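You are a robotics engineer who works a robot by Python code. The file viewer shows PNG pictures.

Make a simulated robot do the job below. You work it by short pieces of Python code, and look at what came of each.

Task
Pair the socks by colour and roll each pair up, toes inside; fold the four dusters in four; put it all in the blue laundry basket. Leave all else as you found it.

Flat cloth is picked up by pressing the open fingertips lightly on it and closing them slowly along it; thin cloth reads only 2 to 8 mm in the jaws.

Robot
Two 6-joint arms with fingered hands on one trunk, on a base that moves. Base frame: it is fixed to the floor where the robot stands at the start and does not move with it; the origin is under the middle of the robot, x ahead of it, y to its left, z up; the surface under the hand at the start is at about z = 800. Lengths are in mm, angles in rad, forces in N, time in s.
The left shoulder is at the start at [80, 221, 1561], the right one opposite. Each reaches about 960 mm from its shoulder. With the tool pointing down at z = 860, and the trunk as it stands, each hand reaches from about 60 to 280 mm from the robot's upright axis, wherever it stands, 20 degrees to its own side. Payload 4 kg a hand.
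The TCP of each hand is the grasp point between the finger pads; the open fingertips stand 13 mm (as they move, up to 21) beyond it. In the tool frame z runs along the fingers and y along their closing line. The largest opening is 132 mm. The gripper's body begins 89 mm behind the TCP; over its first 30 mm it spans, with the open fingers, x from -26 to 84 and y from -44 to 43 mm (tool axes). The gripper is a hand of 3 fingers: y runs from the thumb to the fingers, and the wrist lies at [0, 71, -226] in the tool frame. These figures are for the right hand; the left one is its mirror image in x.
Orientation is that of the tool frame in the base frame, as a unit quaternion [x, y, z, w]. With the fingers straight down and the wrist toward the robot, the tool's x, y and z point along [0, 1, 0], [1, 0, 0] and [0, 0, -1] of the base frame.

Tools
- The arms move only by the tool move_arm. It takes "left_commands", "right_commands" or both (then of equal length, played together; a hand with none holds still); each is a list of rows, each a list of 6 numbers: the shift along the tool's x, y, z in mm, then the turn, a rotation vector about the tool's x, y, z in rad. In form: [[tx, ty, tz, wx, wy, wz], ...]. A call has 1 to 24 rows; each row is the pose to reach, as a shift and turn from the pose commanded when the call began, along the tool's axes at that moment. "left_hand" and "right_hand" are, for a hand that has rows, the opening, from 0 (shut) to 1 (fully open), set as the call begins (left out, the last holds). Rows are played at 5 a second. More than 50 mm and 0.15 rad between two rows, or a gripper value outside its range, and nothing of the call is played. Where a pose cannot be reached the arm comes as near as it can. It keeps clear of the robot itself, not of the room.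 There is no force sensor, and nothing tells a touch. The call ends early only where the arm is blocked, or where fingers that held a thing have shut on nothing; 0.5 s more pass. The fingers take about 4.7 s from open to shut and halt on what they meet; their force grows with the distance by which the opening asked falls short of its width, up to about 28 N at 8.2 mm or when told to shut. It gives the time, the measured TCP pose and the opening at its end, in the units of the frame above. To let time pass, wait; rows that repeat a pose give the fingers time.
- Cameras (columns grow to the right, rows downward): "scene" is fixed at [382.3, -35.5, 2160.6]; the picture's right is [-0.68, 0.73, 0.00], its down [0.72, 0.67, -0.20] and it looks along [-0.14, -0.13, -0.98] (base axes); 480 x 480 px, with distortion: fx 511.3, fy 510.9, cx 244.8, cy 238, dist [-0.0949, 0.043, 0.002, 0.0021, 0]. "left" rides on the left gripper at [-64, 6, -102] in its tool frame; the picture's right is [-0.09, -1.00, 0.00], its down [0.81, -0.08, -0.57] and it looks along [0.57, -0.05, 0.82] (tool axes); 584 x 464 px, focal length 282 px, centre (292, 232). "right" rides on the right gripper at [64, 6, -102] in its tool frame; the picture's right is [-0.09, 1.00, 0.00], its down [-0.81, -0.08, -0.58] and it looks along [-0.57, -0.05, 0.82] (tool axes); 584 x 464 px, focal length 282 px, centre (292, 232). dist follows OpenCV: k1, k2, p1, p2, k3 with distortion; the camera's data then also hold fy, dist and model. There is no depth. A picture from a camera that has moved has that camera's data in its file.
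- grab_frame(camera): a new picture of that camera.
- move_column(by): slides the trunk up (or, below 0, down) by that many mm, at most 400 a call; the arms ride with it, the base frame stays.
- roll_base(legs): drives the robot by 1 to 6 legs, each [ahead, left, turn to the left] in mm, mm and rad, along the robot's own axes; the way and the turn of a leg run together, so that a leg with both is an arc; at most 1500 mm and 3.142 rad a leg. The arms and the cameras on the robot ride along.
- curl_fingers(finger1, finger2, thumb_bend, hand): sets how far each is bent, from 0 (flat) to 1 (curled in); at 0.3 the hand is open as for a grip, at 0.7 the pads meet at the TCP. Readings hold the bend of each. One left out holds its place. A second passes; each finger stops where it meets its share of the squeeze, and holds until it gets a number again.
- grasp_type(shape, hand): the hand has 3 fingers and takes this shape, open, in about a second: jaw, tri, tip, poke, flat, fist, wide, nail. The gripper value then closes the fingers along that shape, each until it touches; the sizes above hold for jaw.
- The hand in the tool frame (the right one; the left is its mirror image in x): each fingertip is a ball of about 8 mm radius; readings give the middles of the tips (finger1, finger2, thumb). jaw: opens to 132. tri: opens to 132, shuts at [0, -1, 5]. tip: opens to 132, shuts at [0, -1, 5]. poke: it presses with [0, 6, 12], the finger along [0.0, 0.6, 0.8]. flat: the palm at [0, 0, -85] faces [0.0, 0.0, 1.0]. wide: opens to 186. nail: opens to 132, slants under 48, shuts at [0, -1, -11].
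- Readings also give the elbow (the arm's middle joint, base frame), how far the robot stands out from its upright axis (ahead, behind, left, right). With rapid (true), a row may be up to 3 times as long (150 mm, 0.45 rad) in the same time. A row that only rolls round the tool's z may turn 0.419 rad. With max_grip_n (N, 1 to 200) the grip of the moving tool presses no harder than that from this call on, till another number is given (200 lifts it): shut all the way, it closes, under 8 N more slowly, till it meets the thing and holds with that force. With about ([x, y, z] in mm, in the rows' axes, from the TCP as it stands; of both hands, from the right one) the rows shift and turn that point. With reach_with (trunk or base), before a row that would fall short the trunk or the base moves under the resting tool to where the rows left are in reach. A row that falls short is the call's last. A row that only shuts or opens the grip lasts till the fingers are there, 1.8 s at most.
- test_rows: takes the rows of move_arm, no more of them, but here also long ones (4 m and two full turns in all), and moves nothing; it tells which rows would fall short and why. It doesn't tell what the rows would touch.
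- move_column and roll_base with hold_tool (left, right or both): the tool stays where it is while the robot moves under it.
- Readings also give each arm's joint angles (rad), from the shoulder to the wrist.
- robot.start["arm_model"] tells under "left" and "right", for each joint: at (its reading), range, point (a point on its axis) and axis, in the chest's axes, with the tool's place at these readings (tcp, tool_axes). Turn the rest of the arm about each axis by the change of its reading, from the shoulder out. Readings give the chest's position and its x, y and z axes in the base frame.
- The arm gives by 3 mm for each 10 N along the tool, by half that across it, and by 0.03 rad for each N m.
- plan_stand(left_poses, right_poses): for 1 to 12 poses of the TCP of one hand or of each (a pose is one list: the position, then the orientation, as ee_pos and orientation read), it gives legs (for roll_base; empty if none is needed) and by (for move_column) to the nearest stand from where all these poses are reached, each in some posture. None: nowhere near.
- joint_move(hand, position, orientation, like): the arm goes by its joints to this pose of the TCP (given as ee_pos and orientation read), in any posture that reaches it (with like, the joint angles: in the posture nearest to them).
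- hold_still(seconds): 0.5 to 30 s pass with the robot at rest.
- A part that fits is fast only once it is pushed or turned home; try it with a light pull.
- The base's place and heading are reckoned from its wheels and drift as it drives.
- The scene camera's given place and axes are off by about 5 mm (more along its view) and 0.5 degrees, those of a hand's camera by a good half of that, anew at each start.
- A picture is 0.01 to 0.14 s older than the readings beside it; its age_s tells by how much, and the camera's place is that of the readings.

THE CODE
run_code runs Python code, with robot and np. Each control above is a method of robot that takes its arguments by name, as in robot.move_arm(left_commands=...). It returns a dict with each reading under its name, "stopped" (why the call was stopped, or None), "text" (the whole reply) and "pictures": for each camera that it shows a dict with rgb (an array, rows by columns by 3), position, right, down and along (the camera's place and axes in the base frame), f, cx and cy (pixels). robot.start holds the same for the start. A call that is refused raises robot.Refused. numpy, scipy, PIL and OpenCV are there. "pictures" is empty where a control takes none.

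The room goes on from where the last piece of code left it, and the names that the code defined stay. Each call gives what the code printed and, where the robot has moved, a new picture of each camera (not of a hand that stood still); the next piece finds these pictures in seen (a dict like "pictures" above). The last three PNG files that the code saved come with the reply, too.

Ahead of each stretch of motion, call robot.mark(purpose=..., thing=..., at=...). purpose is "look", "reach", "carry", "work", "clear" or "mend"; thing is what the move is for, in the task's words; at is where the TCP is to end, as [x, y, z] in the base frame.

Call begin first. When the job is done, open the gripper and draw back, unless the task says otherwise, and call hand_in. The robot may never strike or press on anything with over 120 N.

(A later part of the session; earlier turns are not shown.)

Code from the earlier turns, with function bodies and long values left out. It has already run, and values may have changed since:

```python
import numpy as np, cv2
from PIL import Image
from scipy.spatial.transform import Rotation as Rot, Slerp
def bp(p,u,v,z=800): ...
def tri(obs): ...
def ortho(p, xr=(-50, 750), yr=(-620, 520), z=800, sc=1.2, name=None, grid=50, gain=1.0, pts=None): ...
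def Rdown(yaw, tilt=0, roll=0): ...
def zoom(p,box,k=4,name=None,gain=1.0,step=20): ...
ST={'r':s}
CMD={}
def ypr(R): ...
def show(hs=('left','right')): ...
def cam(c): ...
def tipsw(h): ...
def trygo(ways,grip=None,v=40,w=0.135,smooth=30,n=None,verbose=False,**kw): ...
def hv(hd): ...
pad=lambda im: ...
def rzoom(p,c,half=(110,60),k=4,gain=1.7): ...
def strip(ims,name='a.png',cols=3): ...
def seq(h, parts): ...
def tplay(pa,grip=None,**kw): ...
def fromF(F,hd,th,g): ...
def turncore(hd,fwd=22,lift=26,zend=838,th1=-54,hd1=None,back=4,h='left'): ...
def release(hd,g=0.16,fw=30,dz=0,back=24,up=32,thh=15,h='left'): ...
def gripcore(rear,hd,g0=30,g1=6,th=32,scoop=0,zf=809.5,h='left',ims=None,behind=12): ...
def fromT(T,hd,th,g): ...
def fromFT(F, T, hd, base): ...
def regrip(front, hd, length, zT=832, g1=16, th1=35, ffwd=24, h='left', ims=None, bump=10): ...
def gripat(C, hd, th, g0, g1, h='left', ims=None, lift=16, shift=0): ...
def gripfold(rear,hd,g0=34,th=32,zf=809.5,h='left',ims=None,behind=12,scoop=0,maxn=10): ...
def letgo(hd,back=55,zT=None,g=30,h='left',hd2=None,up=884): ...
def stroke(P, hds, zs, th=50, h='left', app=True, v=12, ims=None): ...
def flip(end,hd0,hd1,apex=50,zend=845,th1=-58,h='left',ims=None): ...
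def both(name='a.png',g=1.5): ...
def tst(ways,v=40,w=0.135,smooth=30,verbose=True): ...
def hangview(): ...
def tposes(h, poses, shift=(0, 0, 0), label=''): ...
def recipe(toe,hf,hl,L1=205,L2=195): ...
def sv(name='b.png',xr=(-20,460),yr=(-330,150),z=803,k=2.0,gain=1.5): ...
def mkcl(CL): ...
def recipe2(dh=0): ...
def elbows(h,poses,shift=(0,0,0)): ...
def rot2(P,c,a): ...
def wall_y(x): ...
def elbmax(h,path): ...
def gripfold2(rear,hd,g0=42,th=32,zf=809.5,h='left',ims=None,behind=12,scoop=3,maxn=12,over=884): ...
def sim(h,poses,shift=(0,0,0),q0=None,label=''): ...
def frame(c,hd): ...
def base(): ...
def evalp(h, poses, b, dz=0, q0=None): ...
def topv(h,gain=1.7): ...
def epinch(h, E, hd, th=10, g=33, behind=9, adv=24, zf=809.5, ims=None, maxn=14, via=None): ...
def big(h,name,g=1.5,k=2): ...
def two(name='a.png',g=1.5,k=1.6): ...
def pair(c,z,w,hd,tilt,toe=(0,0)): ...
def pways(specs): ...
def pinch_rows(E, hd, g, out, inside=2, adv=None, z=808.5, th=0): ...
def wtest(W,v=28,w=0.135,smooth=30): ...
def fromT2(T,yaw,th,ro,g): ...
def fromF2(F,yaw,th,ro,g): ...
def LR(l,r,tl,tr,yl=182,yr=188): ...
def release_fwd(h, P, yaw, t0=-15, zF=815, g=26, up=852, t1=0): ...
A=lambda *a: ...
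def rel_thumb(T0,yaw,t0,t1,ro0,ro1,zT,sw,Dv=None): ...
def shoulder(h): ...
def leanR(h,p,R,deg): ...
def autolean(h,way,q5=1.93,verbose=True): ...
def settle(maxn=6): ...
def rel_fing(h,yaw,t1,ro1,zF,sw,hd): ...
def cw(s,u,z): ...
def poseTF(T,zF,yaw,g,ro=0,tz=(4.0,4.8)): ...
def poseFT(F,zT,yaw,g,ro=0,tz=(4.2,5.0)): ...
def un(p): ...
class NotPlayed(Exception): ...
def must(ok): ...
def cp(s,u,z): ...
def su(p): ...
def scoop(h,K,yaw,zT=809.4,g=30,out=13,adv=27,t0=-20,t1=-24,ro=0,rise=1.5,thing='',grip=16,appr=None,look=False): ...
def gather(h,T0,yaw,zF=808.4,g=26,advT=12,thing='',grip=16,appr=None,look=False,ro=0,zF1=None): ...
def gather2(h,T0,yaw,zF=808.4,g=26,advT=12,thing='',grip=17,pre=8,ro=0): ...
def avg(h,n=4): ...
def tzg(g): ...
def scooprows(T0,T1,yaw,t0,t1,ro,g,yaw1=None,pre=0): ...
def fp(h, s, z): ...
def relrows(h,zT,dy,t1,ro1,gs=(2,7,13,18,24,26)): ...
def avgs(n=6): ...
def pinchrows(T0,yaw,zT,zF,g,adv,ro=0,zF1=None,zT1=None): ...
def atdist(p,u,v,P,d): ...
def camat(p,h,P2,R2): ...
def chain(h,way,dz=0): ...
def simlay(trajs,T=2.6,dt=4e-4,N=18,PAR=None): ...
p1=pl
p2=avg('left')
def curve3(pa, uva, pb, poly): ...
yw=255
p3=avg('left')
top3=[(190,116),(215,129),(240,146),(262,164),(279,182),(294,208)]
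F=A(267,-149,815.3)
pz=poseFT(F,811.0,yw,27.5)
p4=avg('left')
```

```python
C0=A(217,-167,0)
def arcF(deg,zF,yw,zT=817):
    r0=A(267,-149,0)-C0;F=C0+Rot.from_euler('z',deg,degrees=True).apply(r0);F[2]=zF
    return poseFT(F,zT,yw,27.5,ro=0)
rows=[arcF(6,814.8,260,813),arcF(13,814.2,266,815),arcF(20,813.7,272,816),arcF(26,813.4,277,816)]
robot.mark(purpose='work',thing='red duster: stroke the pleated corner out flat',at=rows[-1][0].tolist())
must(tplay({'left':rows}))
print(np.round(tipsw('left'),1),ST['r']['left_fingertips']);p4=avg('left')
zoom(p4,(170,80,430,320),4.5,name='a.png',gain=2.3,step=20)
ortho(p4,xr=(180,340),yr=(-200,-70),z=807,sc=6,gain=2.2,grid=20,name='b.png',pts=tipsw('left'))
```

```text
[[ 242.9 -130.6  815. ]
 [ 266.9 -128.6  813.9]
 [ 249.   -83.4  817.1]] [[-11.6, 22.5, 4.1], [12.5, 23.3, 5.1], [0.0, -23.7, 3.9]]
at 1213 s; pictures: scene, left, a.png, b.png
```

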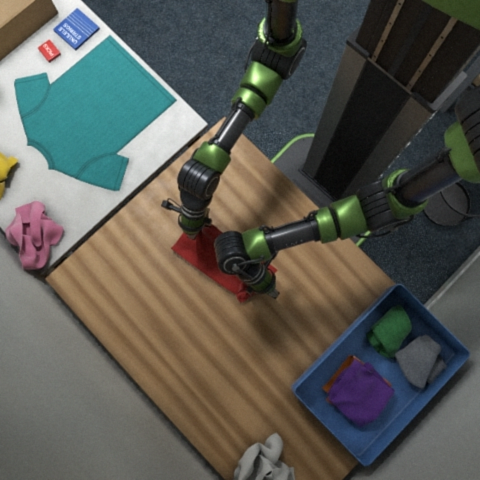

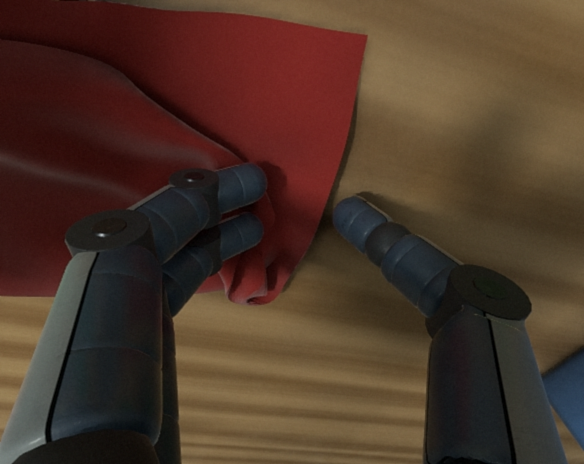

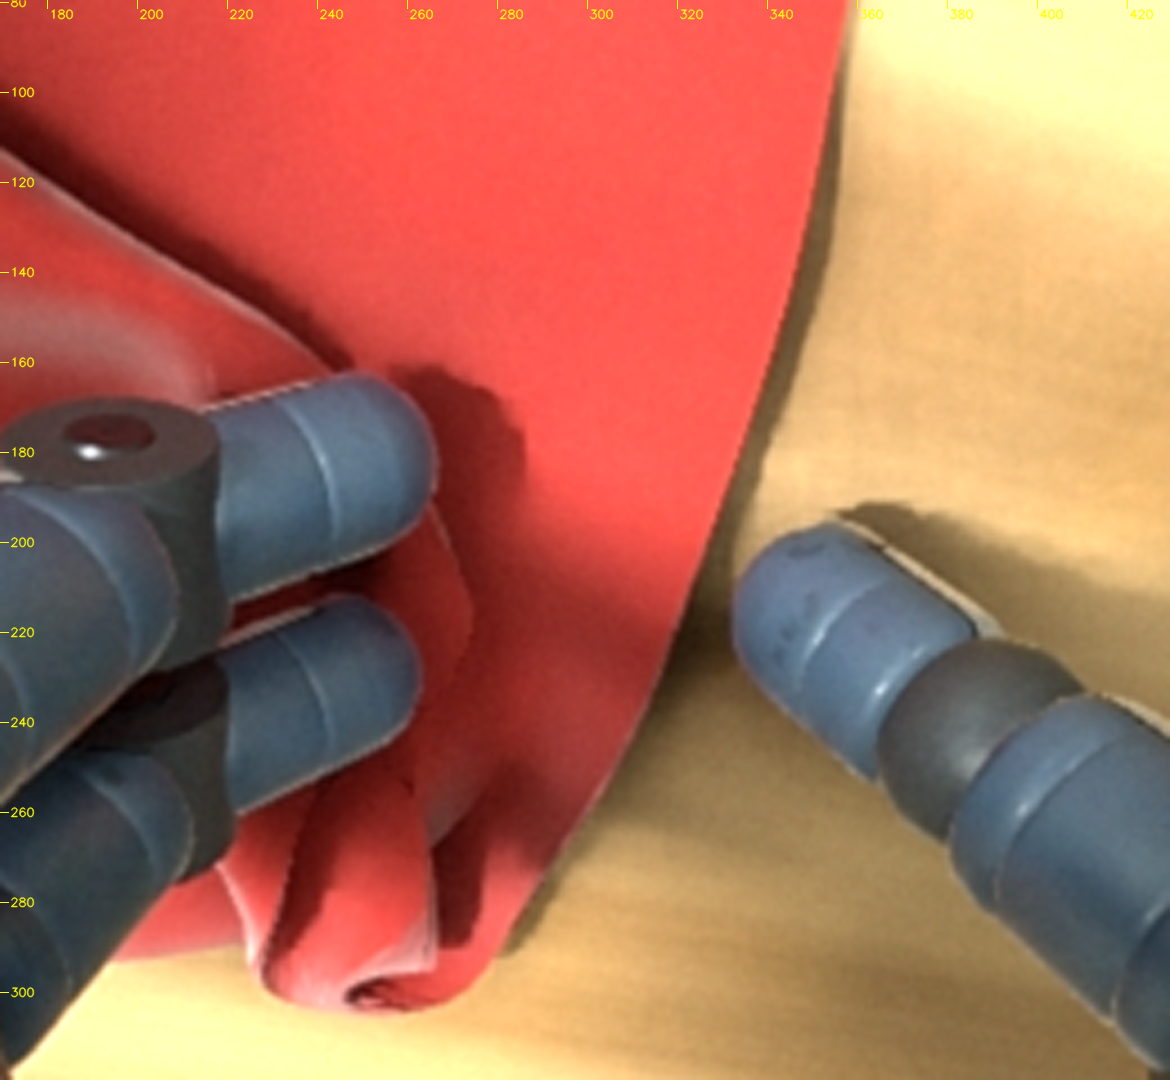

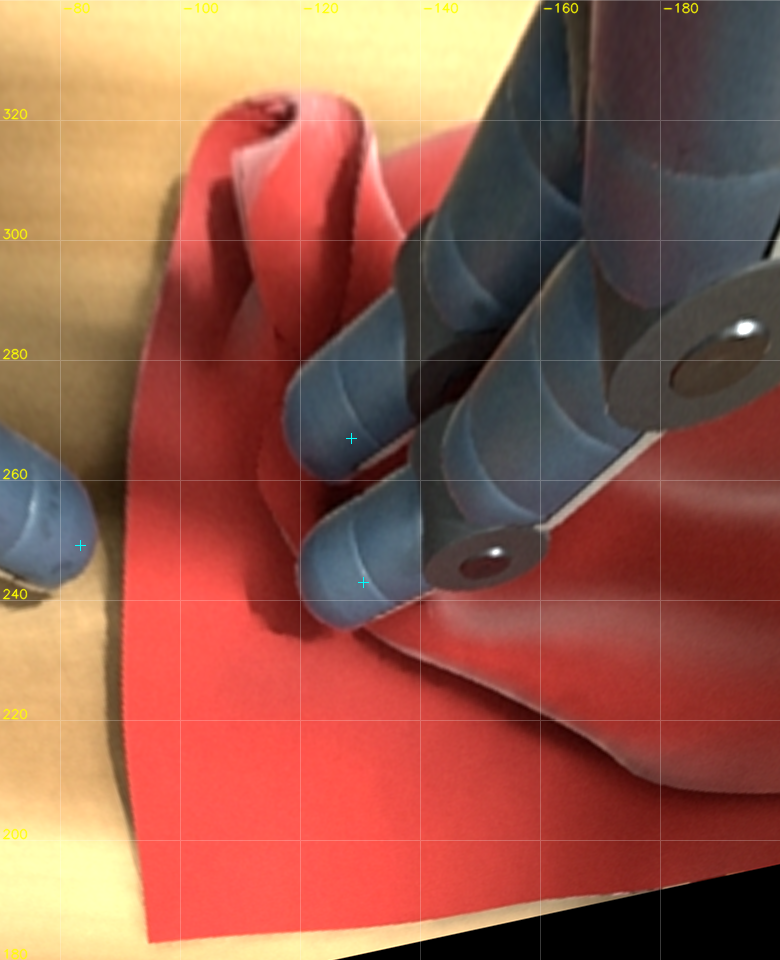

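```python
yw=174;F=A(189,-113,0)
pz=poseFT(A(189,-113,826),826,yw,22)
robot.mark(purpose='mend',thing='red duster: near left corner, to fold it anew',at=pz[0].tolist())
P0=CMD['left']
W={'left':[(P0[0]+A(0,0,16),P0[1]),(A(228,-110,846),Rdown(225,0,0)),pz]}
if wtest(W,v=25,smooth=14): must(trygo(W,{'left':22/132},v=25,smooth=14))
show();print(np.round(tipsw('left'),1));p4=avg('left')
a=ortho(p4,xr=(140,340),yr=(-220,-60),z=803,sc=4.5,gain=2.2,grid=20,pts=tipsw('left'));b=ortho(avgs(),xr=(140,340),yr=(-400,-200),z=803,sc=4.5,gain=1.6,grid=20)
Image.fromarray(np.hstack([a,b])).save('a.png')
```

```text
left n 15 err 0.3@0 margin 0.06 dq 0.17 step 15 0.133 zmin 831 wrist xmax 260 ymax -108 zmin 1056 qend [-0.52, -0.26, 1.79, -0.33, -0.92, -2.6]
    ['every row is in reach'] (284, array([-152.,   63., 1109.]))
t 1216.3 stopped None chest [-178.7, -188.5, 1481.4]
left [ 208.  -113.9  831.1] [174.2  -1.1  -0.2] cmd [ 208.  -115.   830.6] gap 22.5 q [-0.52, -0.27, 1.8, -0.34, -0.92, -2.6] tips [[-11.9, 19.1, 5.4], [12.0, 19.3, 4.8], [0.5, -20.0, 3.5]]
right [ 242.8 -332.2  824.9] [-1.56e+02 -3.60e+00  1.00e-01] cmd [ 241. -333.  820.] gap 0.0 q [-0.19, -0.22, 1.74, 0.17, -0.91, 2.85] tips [[12.3, 0.2, 3.0], [-11.8, 5.3, 5.4], [-0.2, -5.3, 4.9]]
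[[ 190.1 -100.1  826.1]
 [ 187.5 -123.9  826.6]
 [ 227.8 -116.4  827.2]]
at 1216 s; pictures: scene, left, a.png
```

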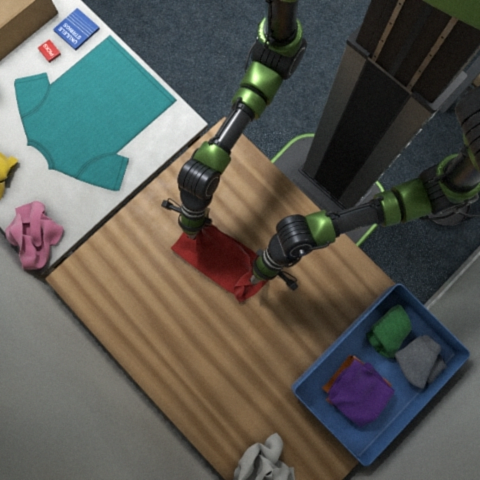

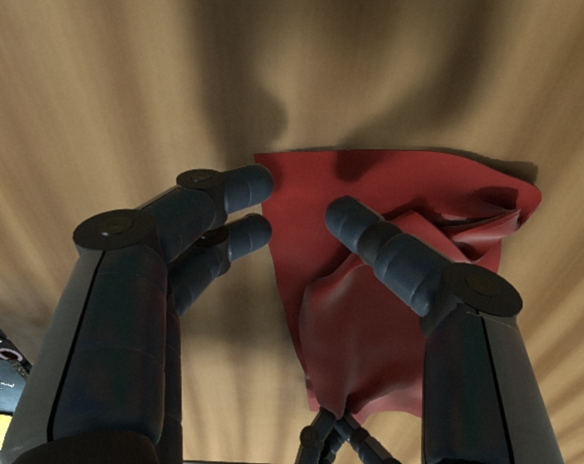

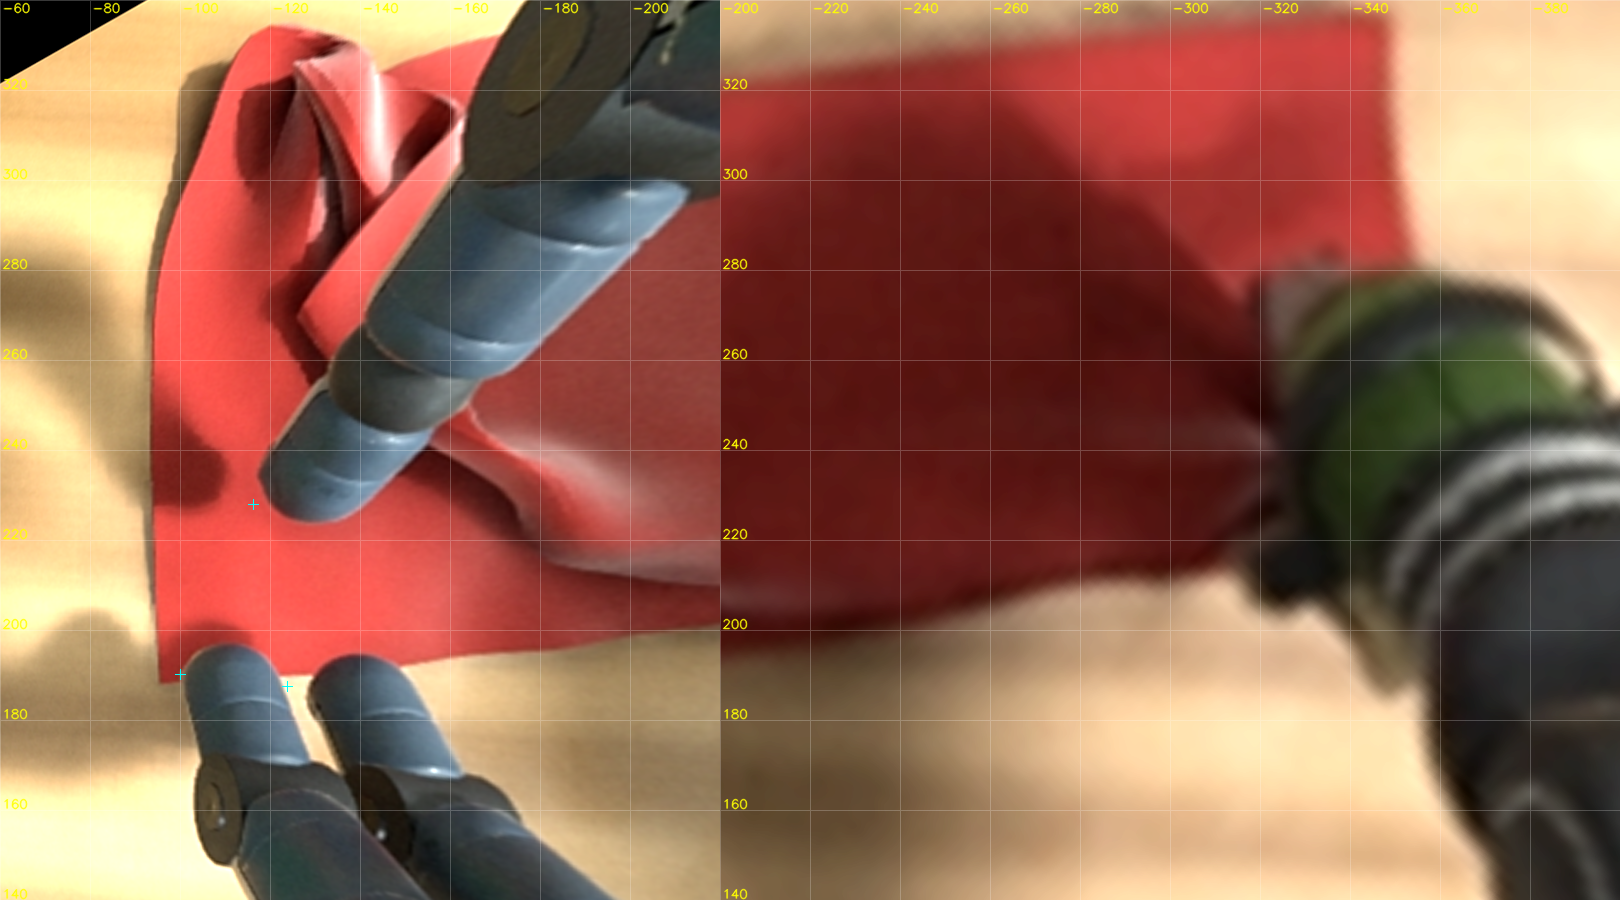

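```python
import linecache
ks=sorted([k for k in linecache.cache if k.startswith('code')],key=lambda s:int(s[4:]))
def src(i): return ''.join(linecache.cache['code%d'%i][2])
hits=[k for k in ks if 'pinchrows(' in ''.join(linecache.cache[k][2])]
print(hits)
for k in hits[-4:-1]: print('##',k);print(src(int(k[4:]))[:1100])
```

```text
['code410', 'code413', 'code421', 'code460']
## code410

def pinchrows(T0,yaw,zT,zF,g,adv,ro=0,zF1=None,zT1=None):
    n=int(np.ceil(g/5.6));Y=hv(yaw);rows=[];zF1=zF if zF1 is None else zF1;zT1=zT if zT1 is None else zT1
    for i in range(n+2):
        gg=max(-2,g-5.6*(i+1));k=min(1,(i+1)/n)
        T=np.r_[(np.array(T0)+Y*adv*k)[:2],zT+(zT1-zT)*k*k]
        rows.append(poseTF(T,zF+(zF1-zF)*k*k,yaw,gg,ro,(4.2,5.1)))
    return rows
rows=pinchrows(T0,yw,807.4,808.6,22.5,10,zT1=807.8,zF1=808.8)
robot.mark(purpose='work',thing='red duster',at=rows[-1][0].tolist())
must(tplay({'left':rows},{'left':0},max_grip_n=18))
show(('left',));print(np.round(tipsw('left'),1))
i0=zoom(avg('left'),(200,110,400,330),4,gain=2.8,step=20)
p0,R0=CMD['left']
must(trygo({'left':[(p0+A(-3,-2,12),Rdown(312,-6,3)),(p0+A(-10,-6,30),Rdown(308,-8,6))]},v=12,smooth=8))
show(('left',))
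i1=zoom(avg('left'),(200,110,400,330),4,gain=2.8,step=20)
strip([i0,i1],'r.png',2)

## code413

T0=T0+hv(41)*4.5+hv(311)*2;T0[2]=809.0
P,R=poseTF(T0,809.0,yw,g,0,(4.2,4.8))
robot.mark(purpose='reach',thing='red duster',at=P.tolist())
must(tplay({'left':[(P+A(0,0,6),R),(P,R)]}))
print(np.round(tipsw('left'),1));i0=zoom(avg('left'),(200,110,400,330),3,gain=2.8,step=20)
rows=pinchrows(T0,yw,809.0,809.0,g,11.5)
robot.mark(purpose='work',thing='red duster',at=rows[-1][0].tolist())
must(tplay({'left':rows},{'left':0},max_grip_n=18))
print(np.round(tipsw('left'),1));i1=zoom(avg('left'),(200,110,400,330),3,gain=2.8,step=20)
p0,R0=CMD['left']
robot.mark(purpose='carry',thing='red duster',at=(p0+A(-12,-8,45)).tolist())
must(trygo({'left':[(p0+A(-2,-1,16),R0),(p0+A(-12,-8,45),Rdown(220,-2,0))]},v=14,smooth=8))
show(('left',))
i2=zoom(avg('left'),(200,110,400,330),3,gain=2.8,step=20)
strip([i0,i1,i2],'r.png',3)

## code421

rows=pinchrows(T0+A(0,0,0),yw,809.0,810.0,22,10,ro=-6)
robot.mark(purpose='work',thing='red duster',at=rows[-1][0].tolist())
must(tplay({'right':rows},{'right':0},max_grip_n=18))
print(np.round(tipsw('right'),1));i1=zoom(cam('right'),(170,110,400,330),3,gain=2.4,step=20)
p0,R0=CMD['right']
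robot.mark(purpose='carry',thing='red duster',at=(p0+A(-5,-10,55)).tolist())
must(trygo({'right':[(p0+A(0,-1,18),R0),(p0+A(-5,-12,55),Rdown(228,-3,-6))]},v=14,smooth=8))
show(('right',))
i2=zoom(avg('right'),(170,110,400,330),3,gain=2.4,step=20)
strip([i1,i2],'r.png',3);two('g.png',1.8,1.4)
at 1216 s; pictures: none, as the robot has not moved
```

```python
yw=178;g=22.5;T0=A(234.5,-113.5,808.6)
P,R=poseTF(T0,808.4,yw,g,0,(3.6,5.1))
robot.mark(purpose='reach',thing='red duster: near left corner',at=P.tolist())
must(tplay({'left':[(P+A(-1,0,8),R),(P,R)]}))
print(np.round(tipsw('left'),1));i0=zoom(avg('left'),(200,110,400,330),3,gain=2.6,step=20)
rows=pinchrows(T0,yw,808.7,808.5,g,11.5)
robot.mark(purpose='work',thing='red duster: pinch the near left corner',at=rows[-1][0].tolist())
must(tplay({'left':rows},{'left':0},max_grip_n=18))
print(np.round(tipsw('left'),1));i1=zoom(avg('left'),(200,110,400,330),3,gain=2.6,step=20)
p0,R0=CMD['left']
must(trygo({'left':[(p0+A(0,0,20),R0)]},v=12,smooth=8))
show(('left',))
i2=zoom(avg('left'),(200,110,400,330),3,gain=2.6,step=20)
strip([i0,i1,i2],'r.png',3)
```

```text
[[ 195.9  -99.4  810.7]
 [ 194.8 -123.2  811.3]
 [ 234.2 -112.8  810.3]]
[[ 214.3  -99.8  809.8]
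 [ 212.9 -124.1  810.5]
 [ 216.2 -111.5  811.7]]
t 1220.7 stopped None chest [-178.6, -188.6, 1481.4]
left [ 215.  -112.2  833.4] [177.8  -2.5  -0. ] cmd [ 215.2 -112.8  833.3] gap 0.0 q [-0.51, -0.24, 1.79, -0.34, -0.98, -2.56] tips [[-12.0, 1.1, 4.5], [12.2, 1.3, 3.8], [0.2, -2.7, 2.7]]
at 1221 s; pictures: scene, left, r.png
```

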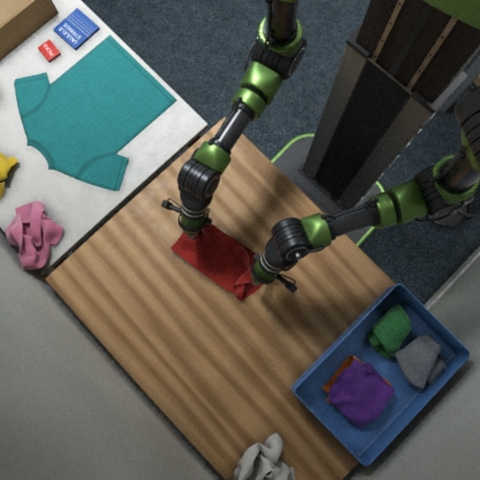

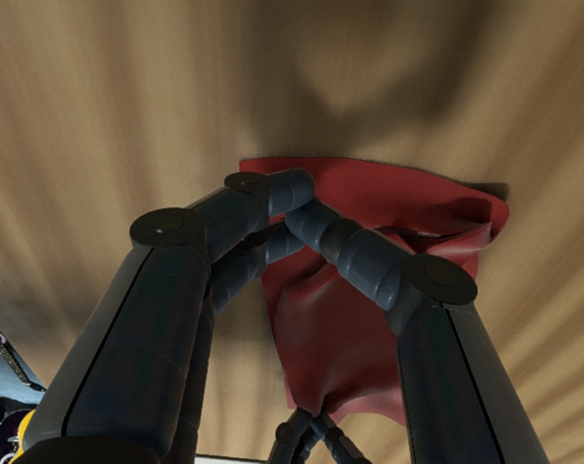

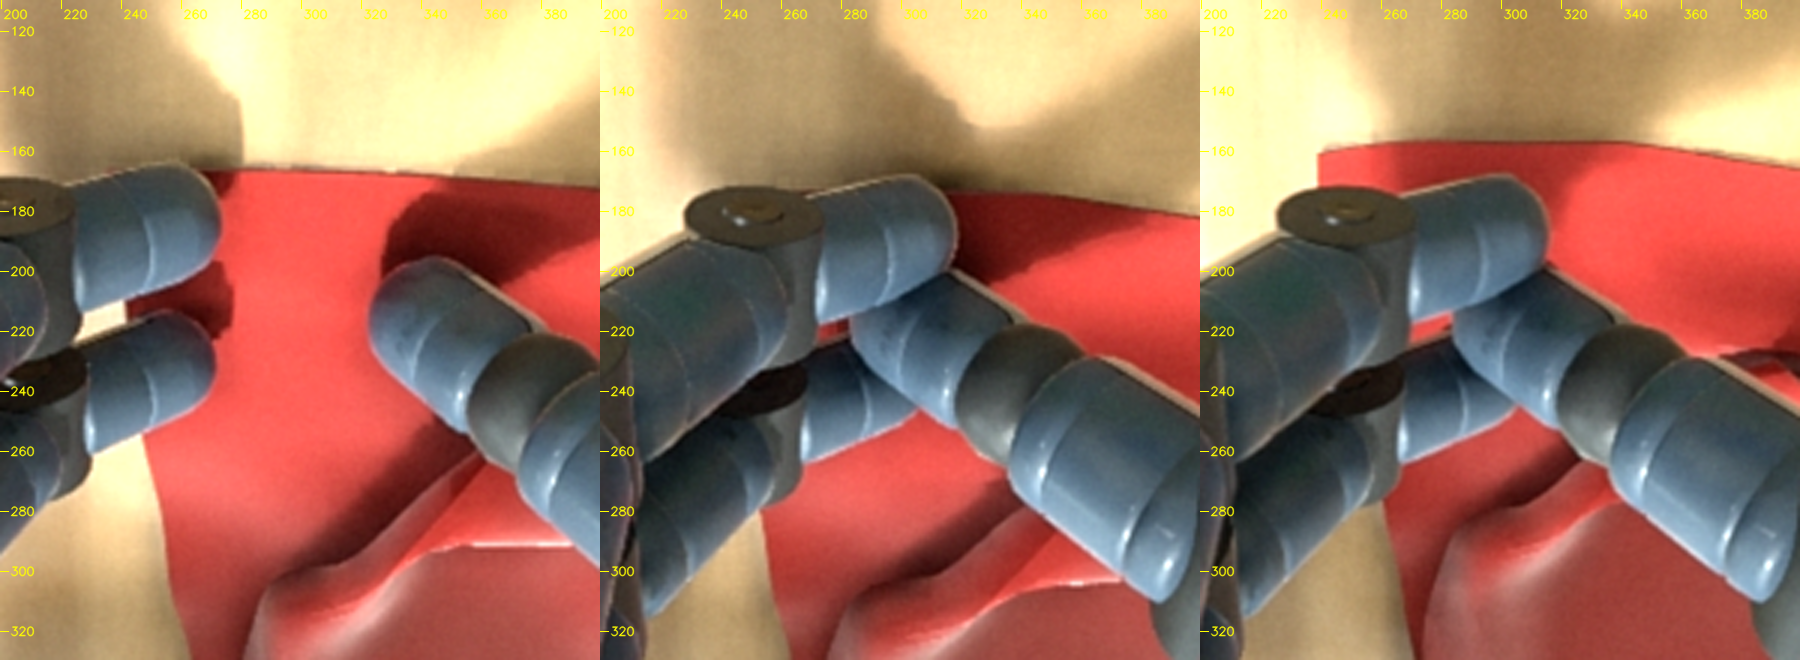

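```python
import os
print(os.path.getsize('printed.txt'), os.listdir('pics')[-5:] if os.path.isdir('pics') else '')
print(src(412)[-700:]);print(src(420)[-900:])
p4=avg('left')
ortho(p4,xr=(150,340),yr=(-220,-60),z=803,sc=4.5,gain=2.2,grid=20,pts=tipsw('left'),name='a.png')
```

```text
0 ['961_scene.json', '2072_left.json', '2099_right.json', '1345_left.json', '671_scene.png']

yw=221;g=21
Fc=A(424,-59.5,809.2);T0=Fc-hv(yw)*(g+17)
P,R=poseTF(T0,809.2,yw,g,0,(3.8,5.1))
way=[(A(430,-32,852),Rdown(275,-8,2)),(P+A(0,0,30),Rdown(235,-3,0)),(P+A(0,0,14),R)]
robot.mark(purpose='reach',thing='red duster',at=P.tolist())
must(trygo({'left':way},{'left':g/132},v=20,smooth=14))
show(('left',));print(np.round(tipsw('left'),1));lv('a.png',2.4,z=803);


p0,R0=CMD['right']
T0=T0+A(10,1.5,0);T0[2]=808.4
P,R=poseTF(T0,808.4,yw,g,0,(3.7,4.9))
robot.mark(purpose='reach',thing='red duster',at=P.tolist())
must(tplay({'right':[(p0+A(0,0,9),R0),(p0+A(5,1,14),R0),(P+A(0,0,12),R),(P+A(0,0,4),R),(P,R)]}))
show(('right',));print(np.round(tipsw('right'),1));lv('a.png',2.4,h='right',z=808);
at 1221 s; pictures: a.png
```

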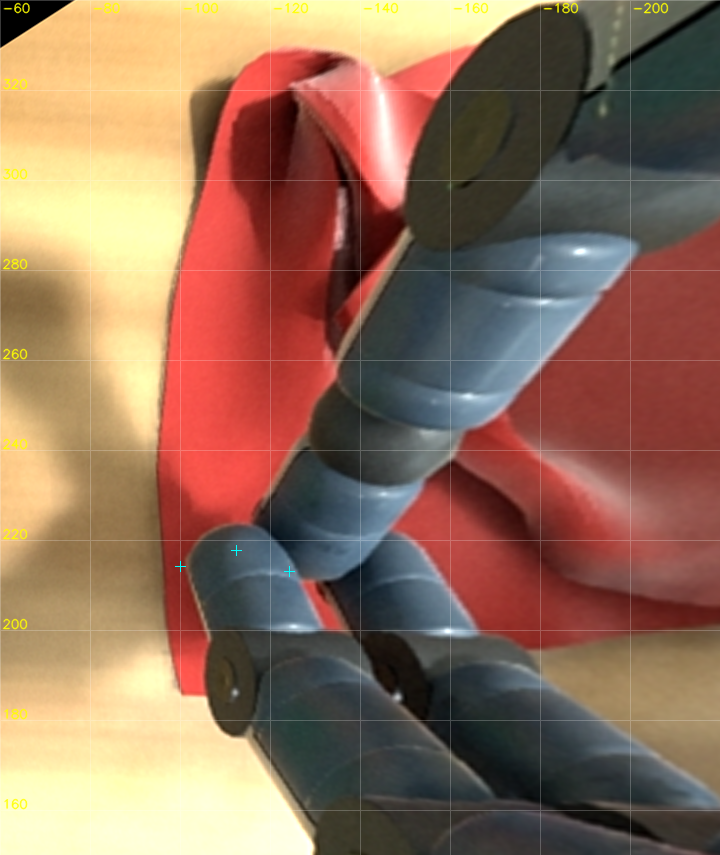

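```python
yw=179;g=22.5;T0=A(232.5,-116.5,806.8)
P,R=poseTF(T0,806.5,yw,g,0,(3.6,5.1))
robot.mark(purpose='mend',thing='red duster: near left corner',at=P.tolist())
must(tplay({'left':[(P+A(1,1,19),R),(P+A(0,0,16),R),(P+A(0,0,13),R),(P+A(0,0,9),R),(P+A(0,0,4),R),(P,R)]},{'left':g/132}))
print(np.round(tipsw('left'),1),ST['r']['left_fingertips']);i0=zoom(avg('left'),(200,110,400,330),4,gain=2.6,step=20,name='r.png')
```

```text
[[ 193.2 -103.7  810.4]
 [ 193.2 -128.1  810.9]
 [ 233.6 -116.1  810.2]] [[-11.9, 20.6, 5.2], [12.5, 20.2, 4.7], [-0.3, -20.0, 4.4]]
at 1223 s; pictures: scene, left, r.png
```

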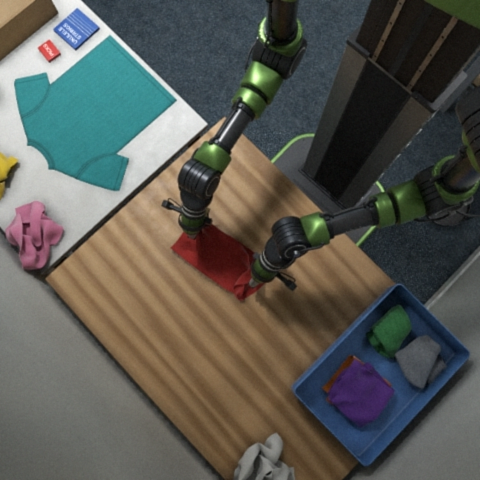

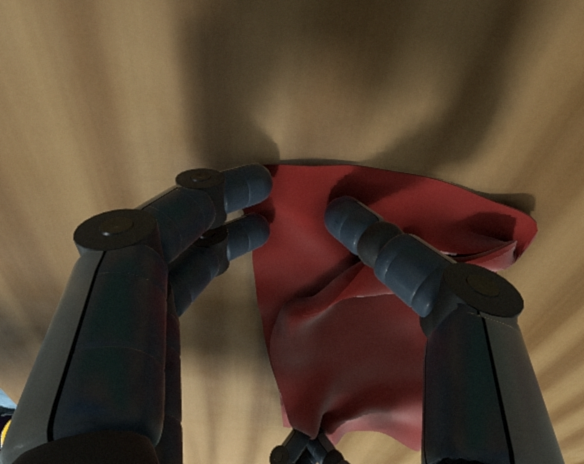

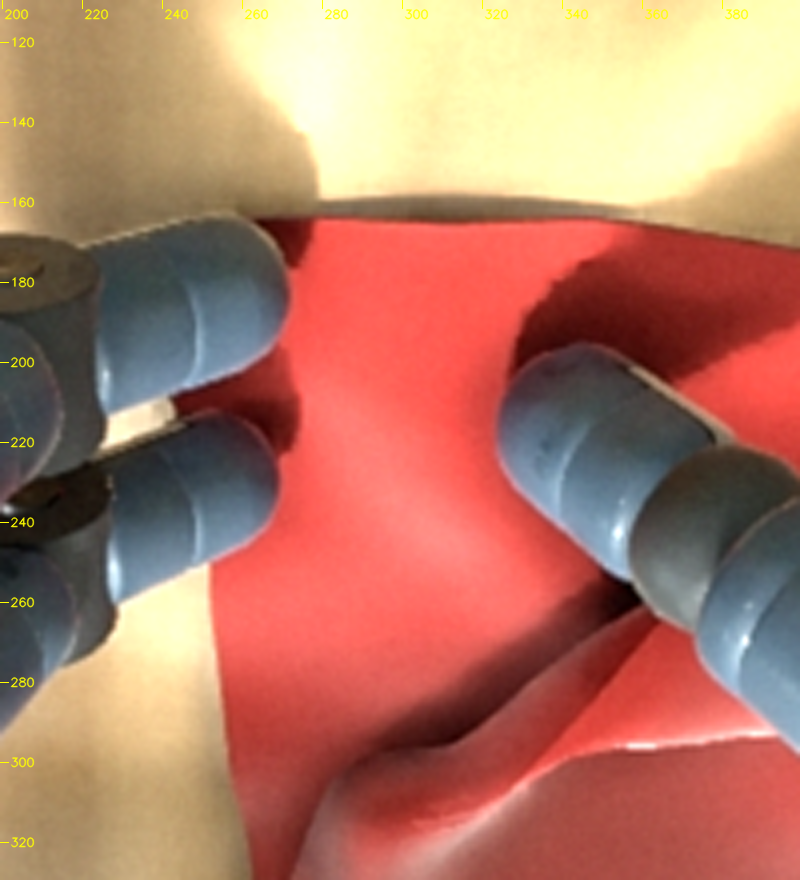

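```python
rows=pinchrows(T0,yw,806.9,806.9,g,11.5,zT1=807.0,zF1=807.6)
robot.mark(purpose='work',thing='red duster: pinch the near left corner',at=rows[-1][0].tolist())
must(tplay({'left':rows},{'left':0},max_grip_n=18))
print(np.round(tipsw('left'),1),ST['r']['left_fingertips']);i1=zoom(avg('left'),(200,110,400,330),4,gain=2.6,step=20,name='r.png')
```

```text
[[ 209.9 -104.   809.6]
 [ 208.6 -128.   809.5]
 [ 221.5 -116.8  810.8]] [[-12.0, 4.2, 5.3], [12.0, 4.9, 5.5], [0.5, -7.5, 3.0]]
at 1225 s; pictures: scene, left, r.png
```

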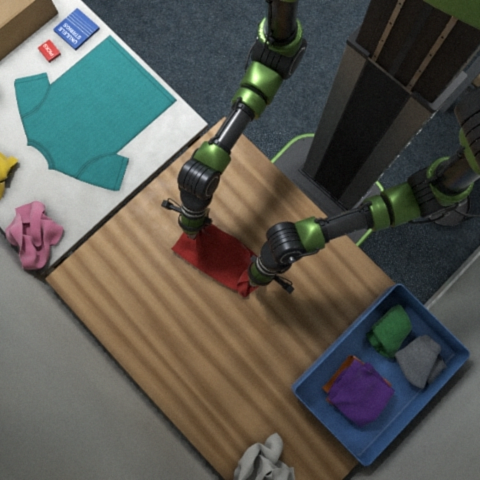

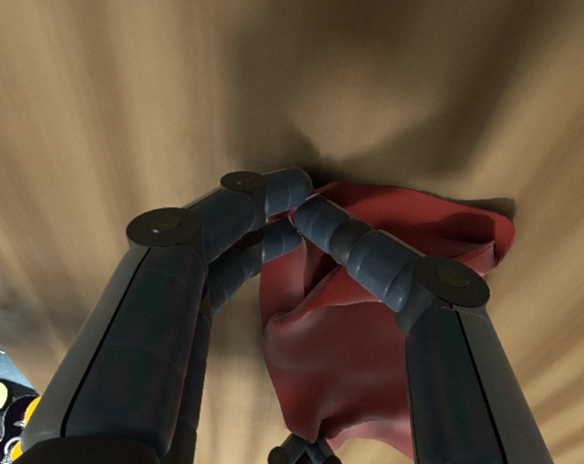

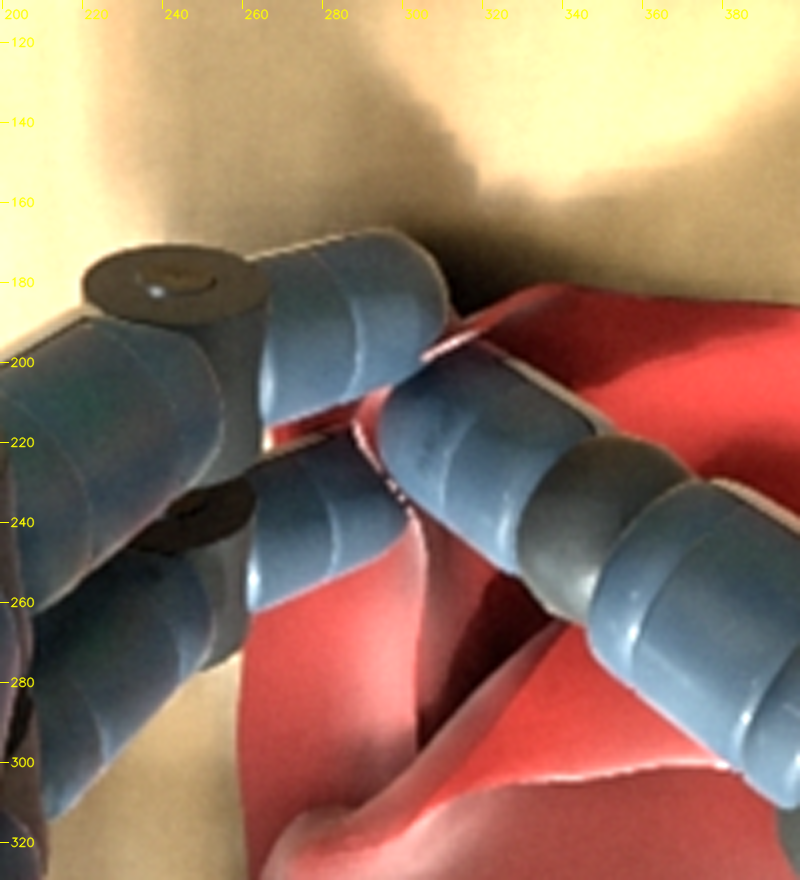

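```python
p0,R0=CMD['left']
robot.mark(purpose='mend',thing='red duster: turn the top layer back to bare the near right corner',at=[378,-322,838])
W={'left':[(p0+A(0,0,10),R0)],'right':[(A(262,-332,856),Rdown(204,-4,0)),(A(300,-329,882),Rdown(204,-4,0)),(A(345,-325,874),Rdown(204,-4,0)),(A(380,-322,840),Rdown(204,-4,0))]}
if wtest(W,v=28): must(trygo(W,v=28))
show();two('a.png');sv('b.png',xr=(150,440),yr=(-400,-40),k=2.6)
```

```text
left n 8 err 0.0@0 margin 0.45 dq 0.02 step 1 0.000 zmin 813 wrist xmax 166 ymax -115 zmin 1044 qend [-0.5, -0.19, 1.72, -0.32, -1.01, -2.55]
right n 8 err 0.3@7 margin 0.15 dq 0.12 step 25 0.000 zmin 833 wrist xmax 330 ymax -344 zmin 1063 qend [-0.15, 0.16, 1.38, 0.2, -0.94, 2.8]
    ['every row is in reach'] (296, array([-131.,   50., 1106.]))
t 1226.9 stopped None chest [-177.0, -188.9, 1481.4]
left [ 213.7 -116.1  821.8] [ 1.788e+02 -5.700e+00  1.000e-01] cmd [ 213.5 -116.2  822. ] gap 0.0 q [-0.5, -0.21, 1.74, -0.32, -1.01, -2.55] tips [[-12.0, 4.2, 5.3], [11.8, 4.7, 4.9], [0.5, -7.5, 3.0]]
right [ 380.2 -321.4  841.6] [-156.   -4.   -0.] cmd [ 380. -322.  840.] gap 0.0 q [-0.16, 0.15, 1.41, 0.19, -0.95, 2.81] tips [[11.9, 1.1, 3.5], [-11.8, 5.3, 5.4], [-0.2, -5.3, 4.9]]
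at 1227 s; pictures: scene, right, left, a.png, b.png
```

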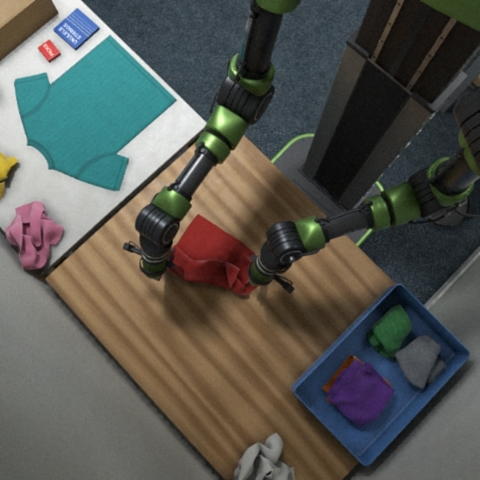

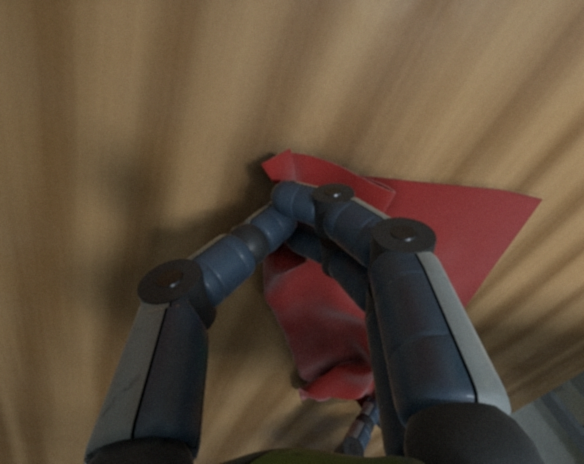

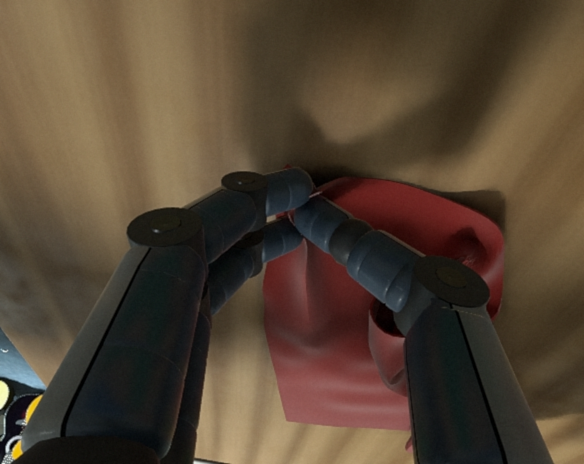

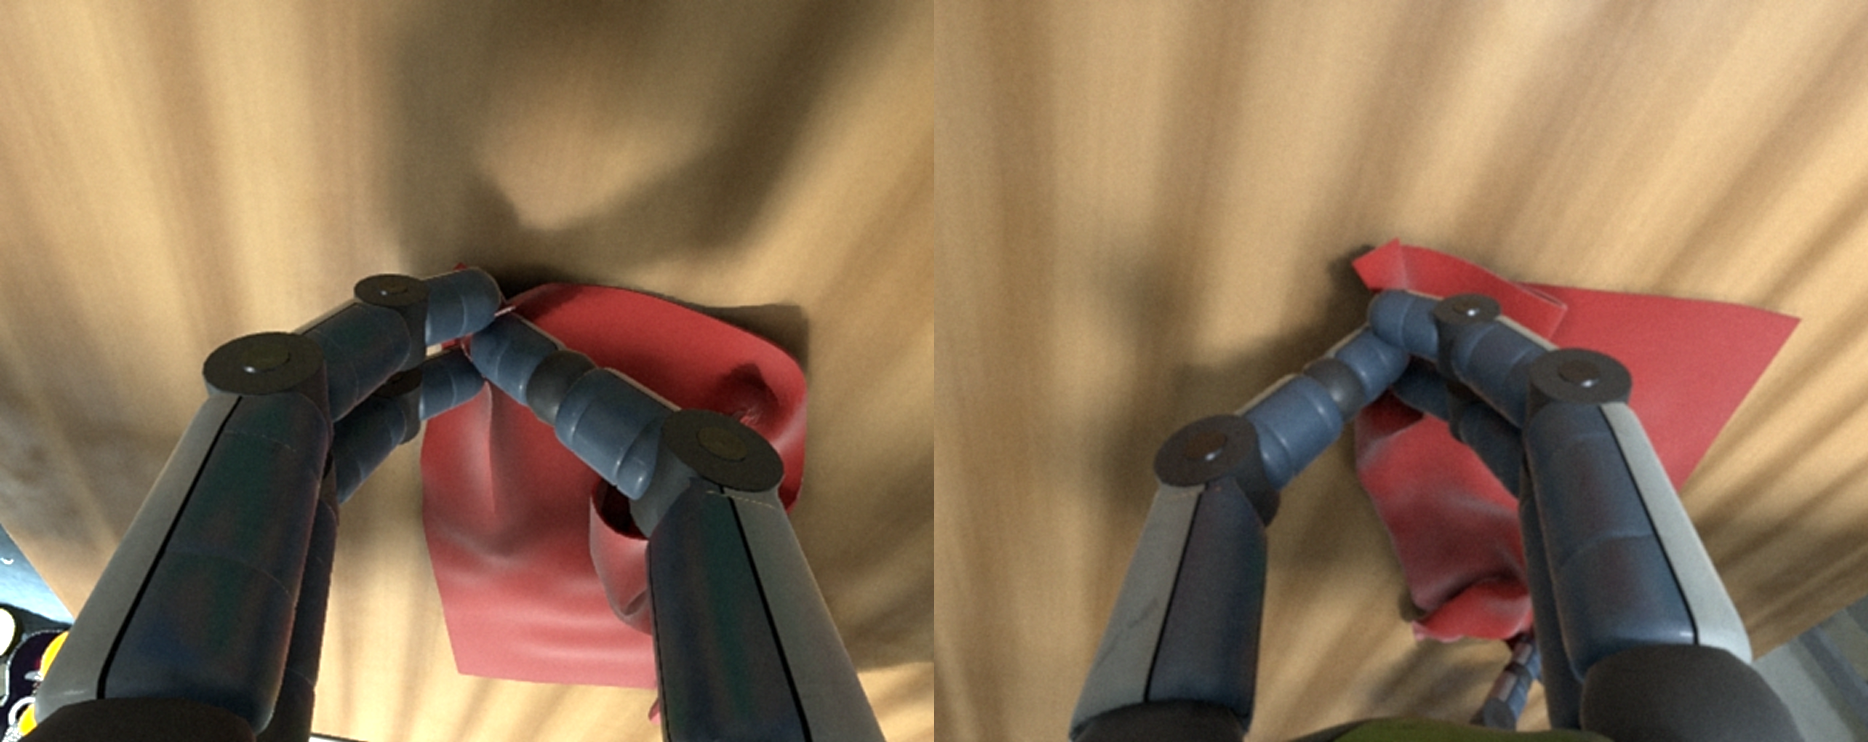

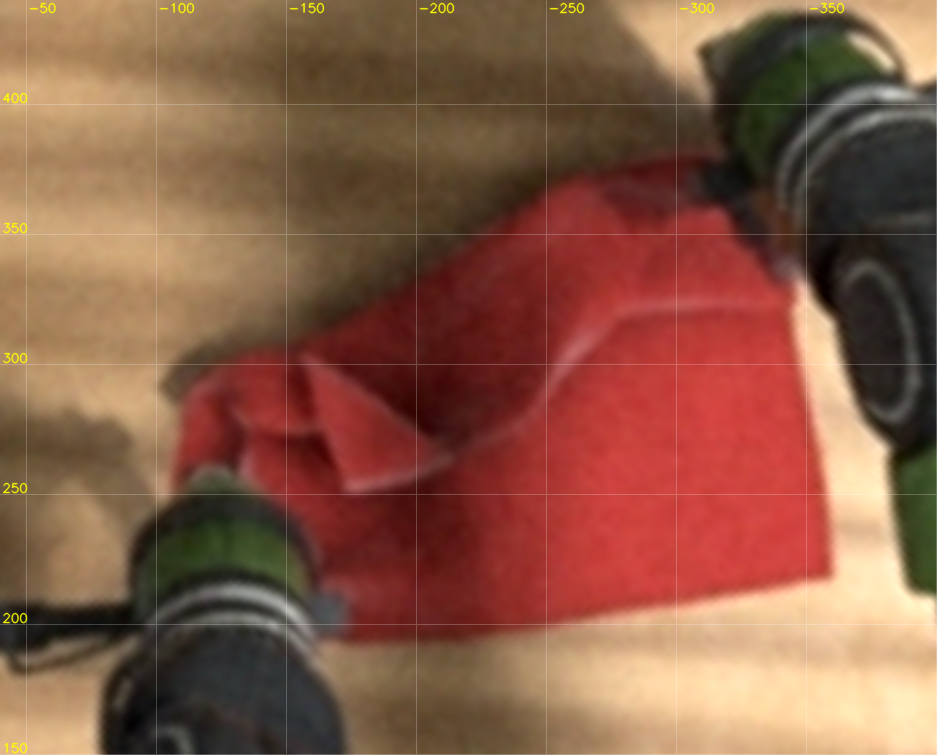

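```python
pr=avg('right');print(bp(pr,542,198,802))
yw=205;g=22.5;F=A(224.5,-337,824)
pz=poseFT(F,824,yw,g)
robot.mark(purpose='reach',thing='red duster: near right corner',at=pz[0].tolist())
p0,R0=CMD['right']
P=seq('right',[('rows',[(p0+A(0,0,-2),R0),(p0+A(0,0,-3),R0),(p0+A(0,0,-2),R0),(p0+A(0,0,6),R0)]),('way',[(p0+A(-12,0,34),R0),(A(285,-328,868),Rdown(205,-2,0)),pz],dict(v=32))])
must(tplay({'right':P},{'right':g/132}))
show(('right',));print(np.round(tipsw('right'),1));pr=avg('right')
a=ortho(pr,xr=(180,340),yr=(-400,-240),z=802.5,sc=5,gain=2.0,grid=20,pts=tipsw('right'));b=sv('b.png',xr=(150,440),yr=(-400,-40),k=2.6);Image.fromarray(a).save('a.png')
```

```text
[ 227.74688158 -356.65977654  802.        ]
t 1229.7 stopped None chest [-177.6, -189.0, 1481.4]
right [ 242.9 -328.2  829.8] [-155.    -0.9   -0.2] cmd [ 242.  -328.8  828.6] gap 22.2 q [-0.19, -0.24, 1.78, 0.21, -0.88, 2.81] tips [[11.0, 19.2, 5.3], [-11.9, 19.4, 4.8], [0.1, -19.6, 4.5]]
[[ 230.1 -346.3  824.8]
 [ 220.2 -325.6  825.4]
 [ 260.6 -320.   825. ]]
at 1230 s; pictures: scene, right, b.png, a.png
```

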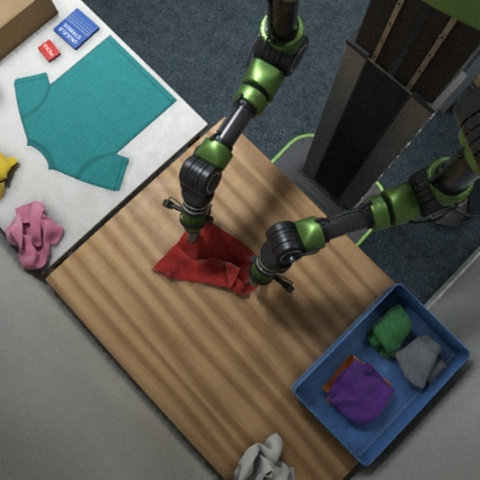

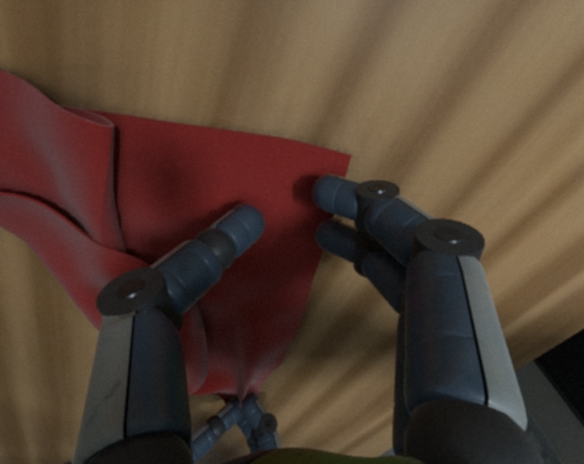

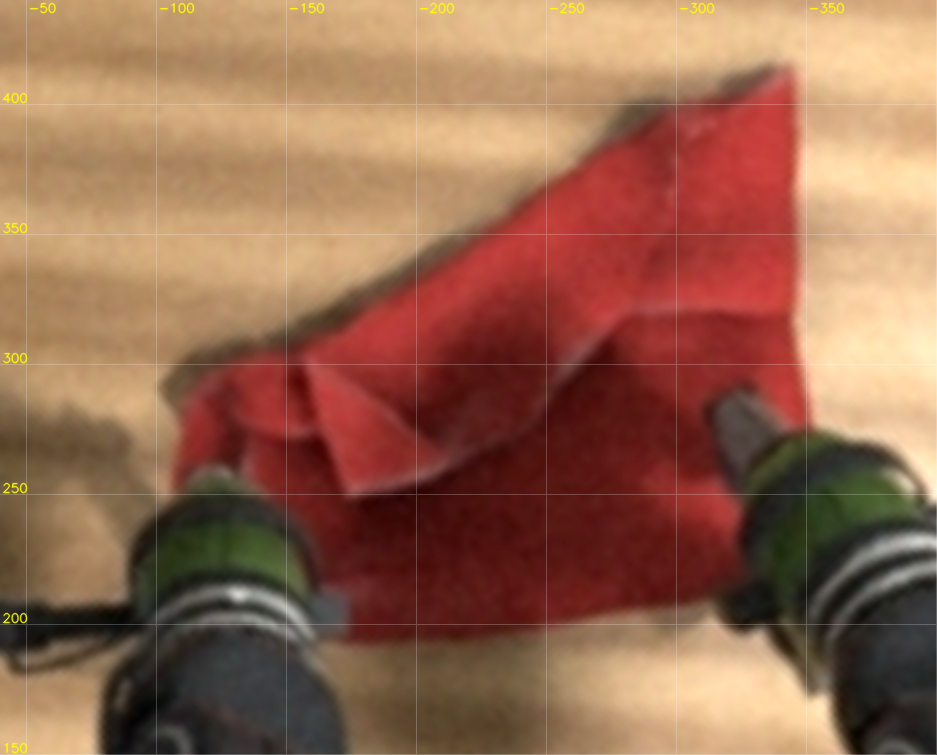

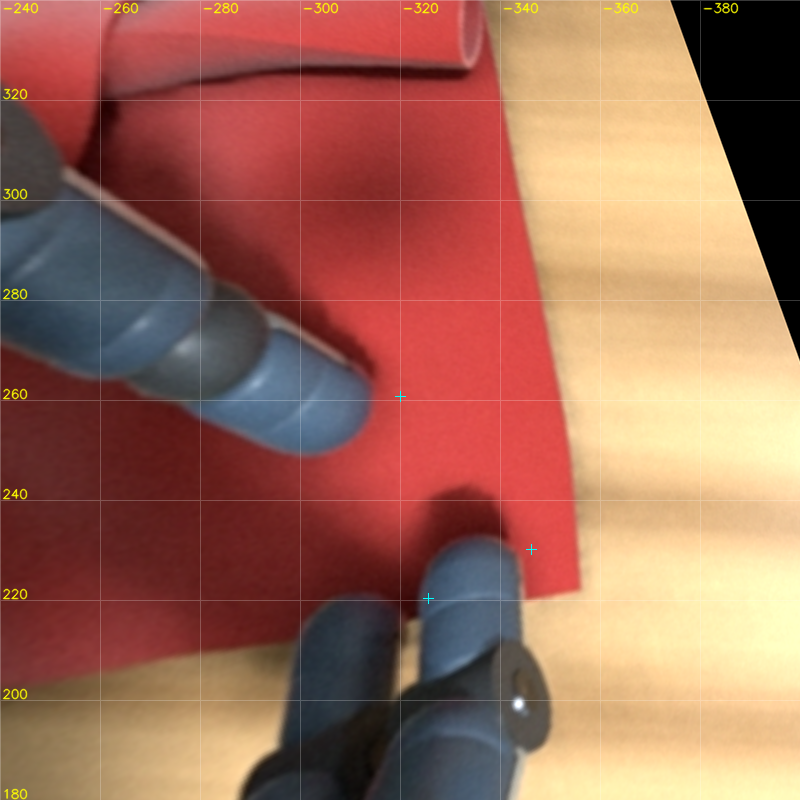

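```python
T0=A(261,-323.5,806.7)
P,R=poseTF(T0,806.7,yw,g,0,(4.3,5.1))
must(tplay({'right':[(P+A(0,0,7),R),(P,R)]}))
print(np.round(tipsw('right'),1),ST['r']['right_fingertips']);i0=zoom(avg('right'),(190,110,400,330),4,gain=2.4,step=20)
rows=pinchrows(T0,yw,806.7,806.7,g,11.5,zT1=806.8,zF1=807.3)
robot.mark(purpose='work',thing='red duster: pinch the near right corner',at=rows[-1][0].tolist())
must(tplay({'right':rows},{'right':0},max_grip_n=18))
print(np.round(tipsw('right'),1),ST['r']['right_fingertips']);i1=zoom(avg('right'),(190,110,400,330),4,gain=2.4,step=20)
strip([i0,i1],'r.png',2)
```

```text
[[ 231.  -349.3  810.3]
 [ 221.  -328.6  811. ]
 [ 261.5 -323.   810.6]] [[11.0, 19.2, 5.3], [-12.0, 19.5, 4.7], [0.1, -19.6, 4.5]]
[[ 247.2 -343.3  811.3]
 [ 239.6 -320.1  811.2]
 [ 253.4 -327.   811.3]] [[12.5, 4.6, 5.4], [-11.8, 1.7, 5.3], [0.3, -7.9, 4.3]]
at 1233 s; pictures: scene, right, r.png
```

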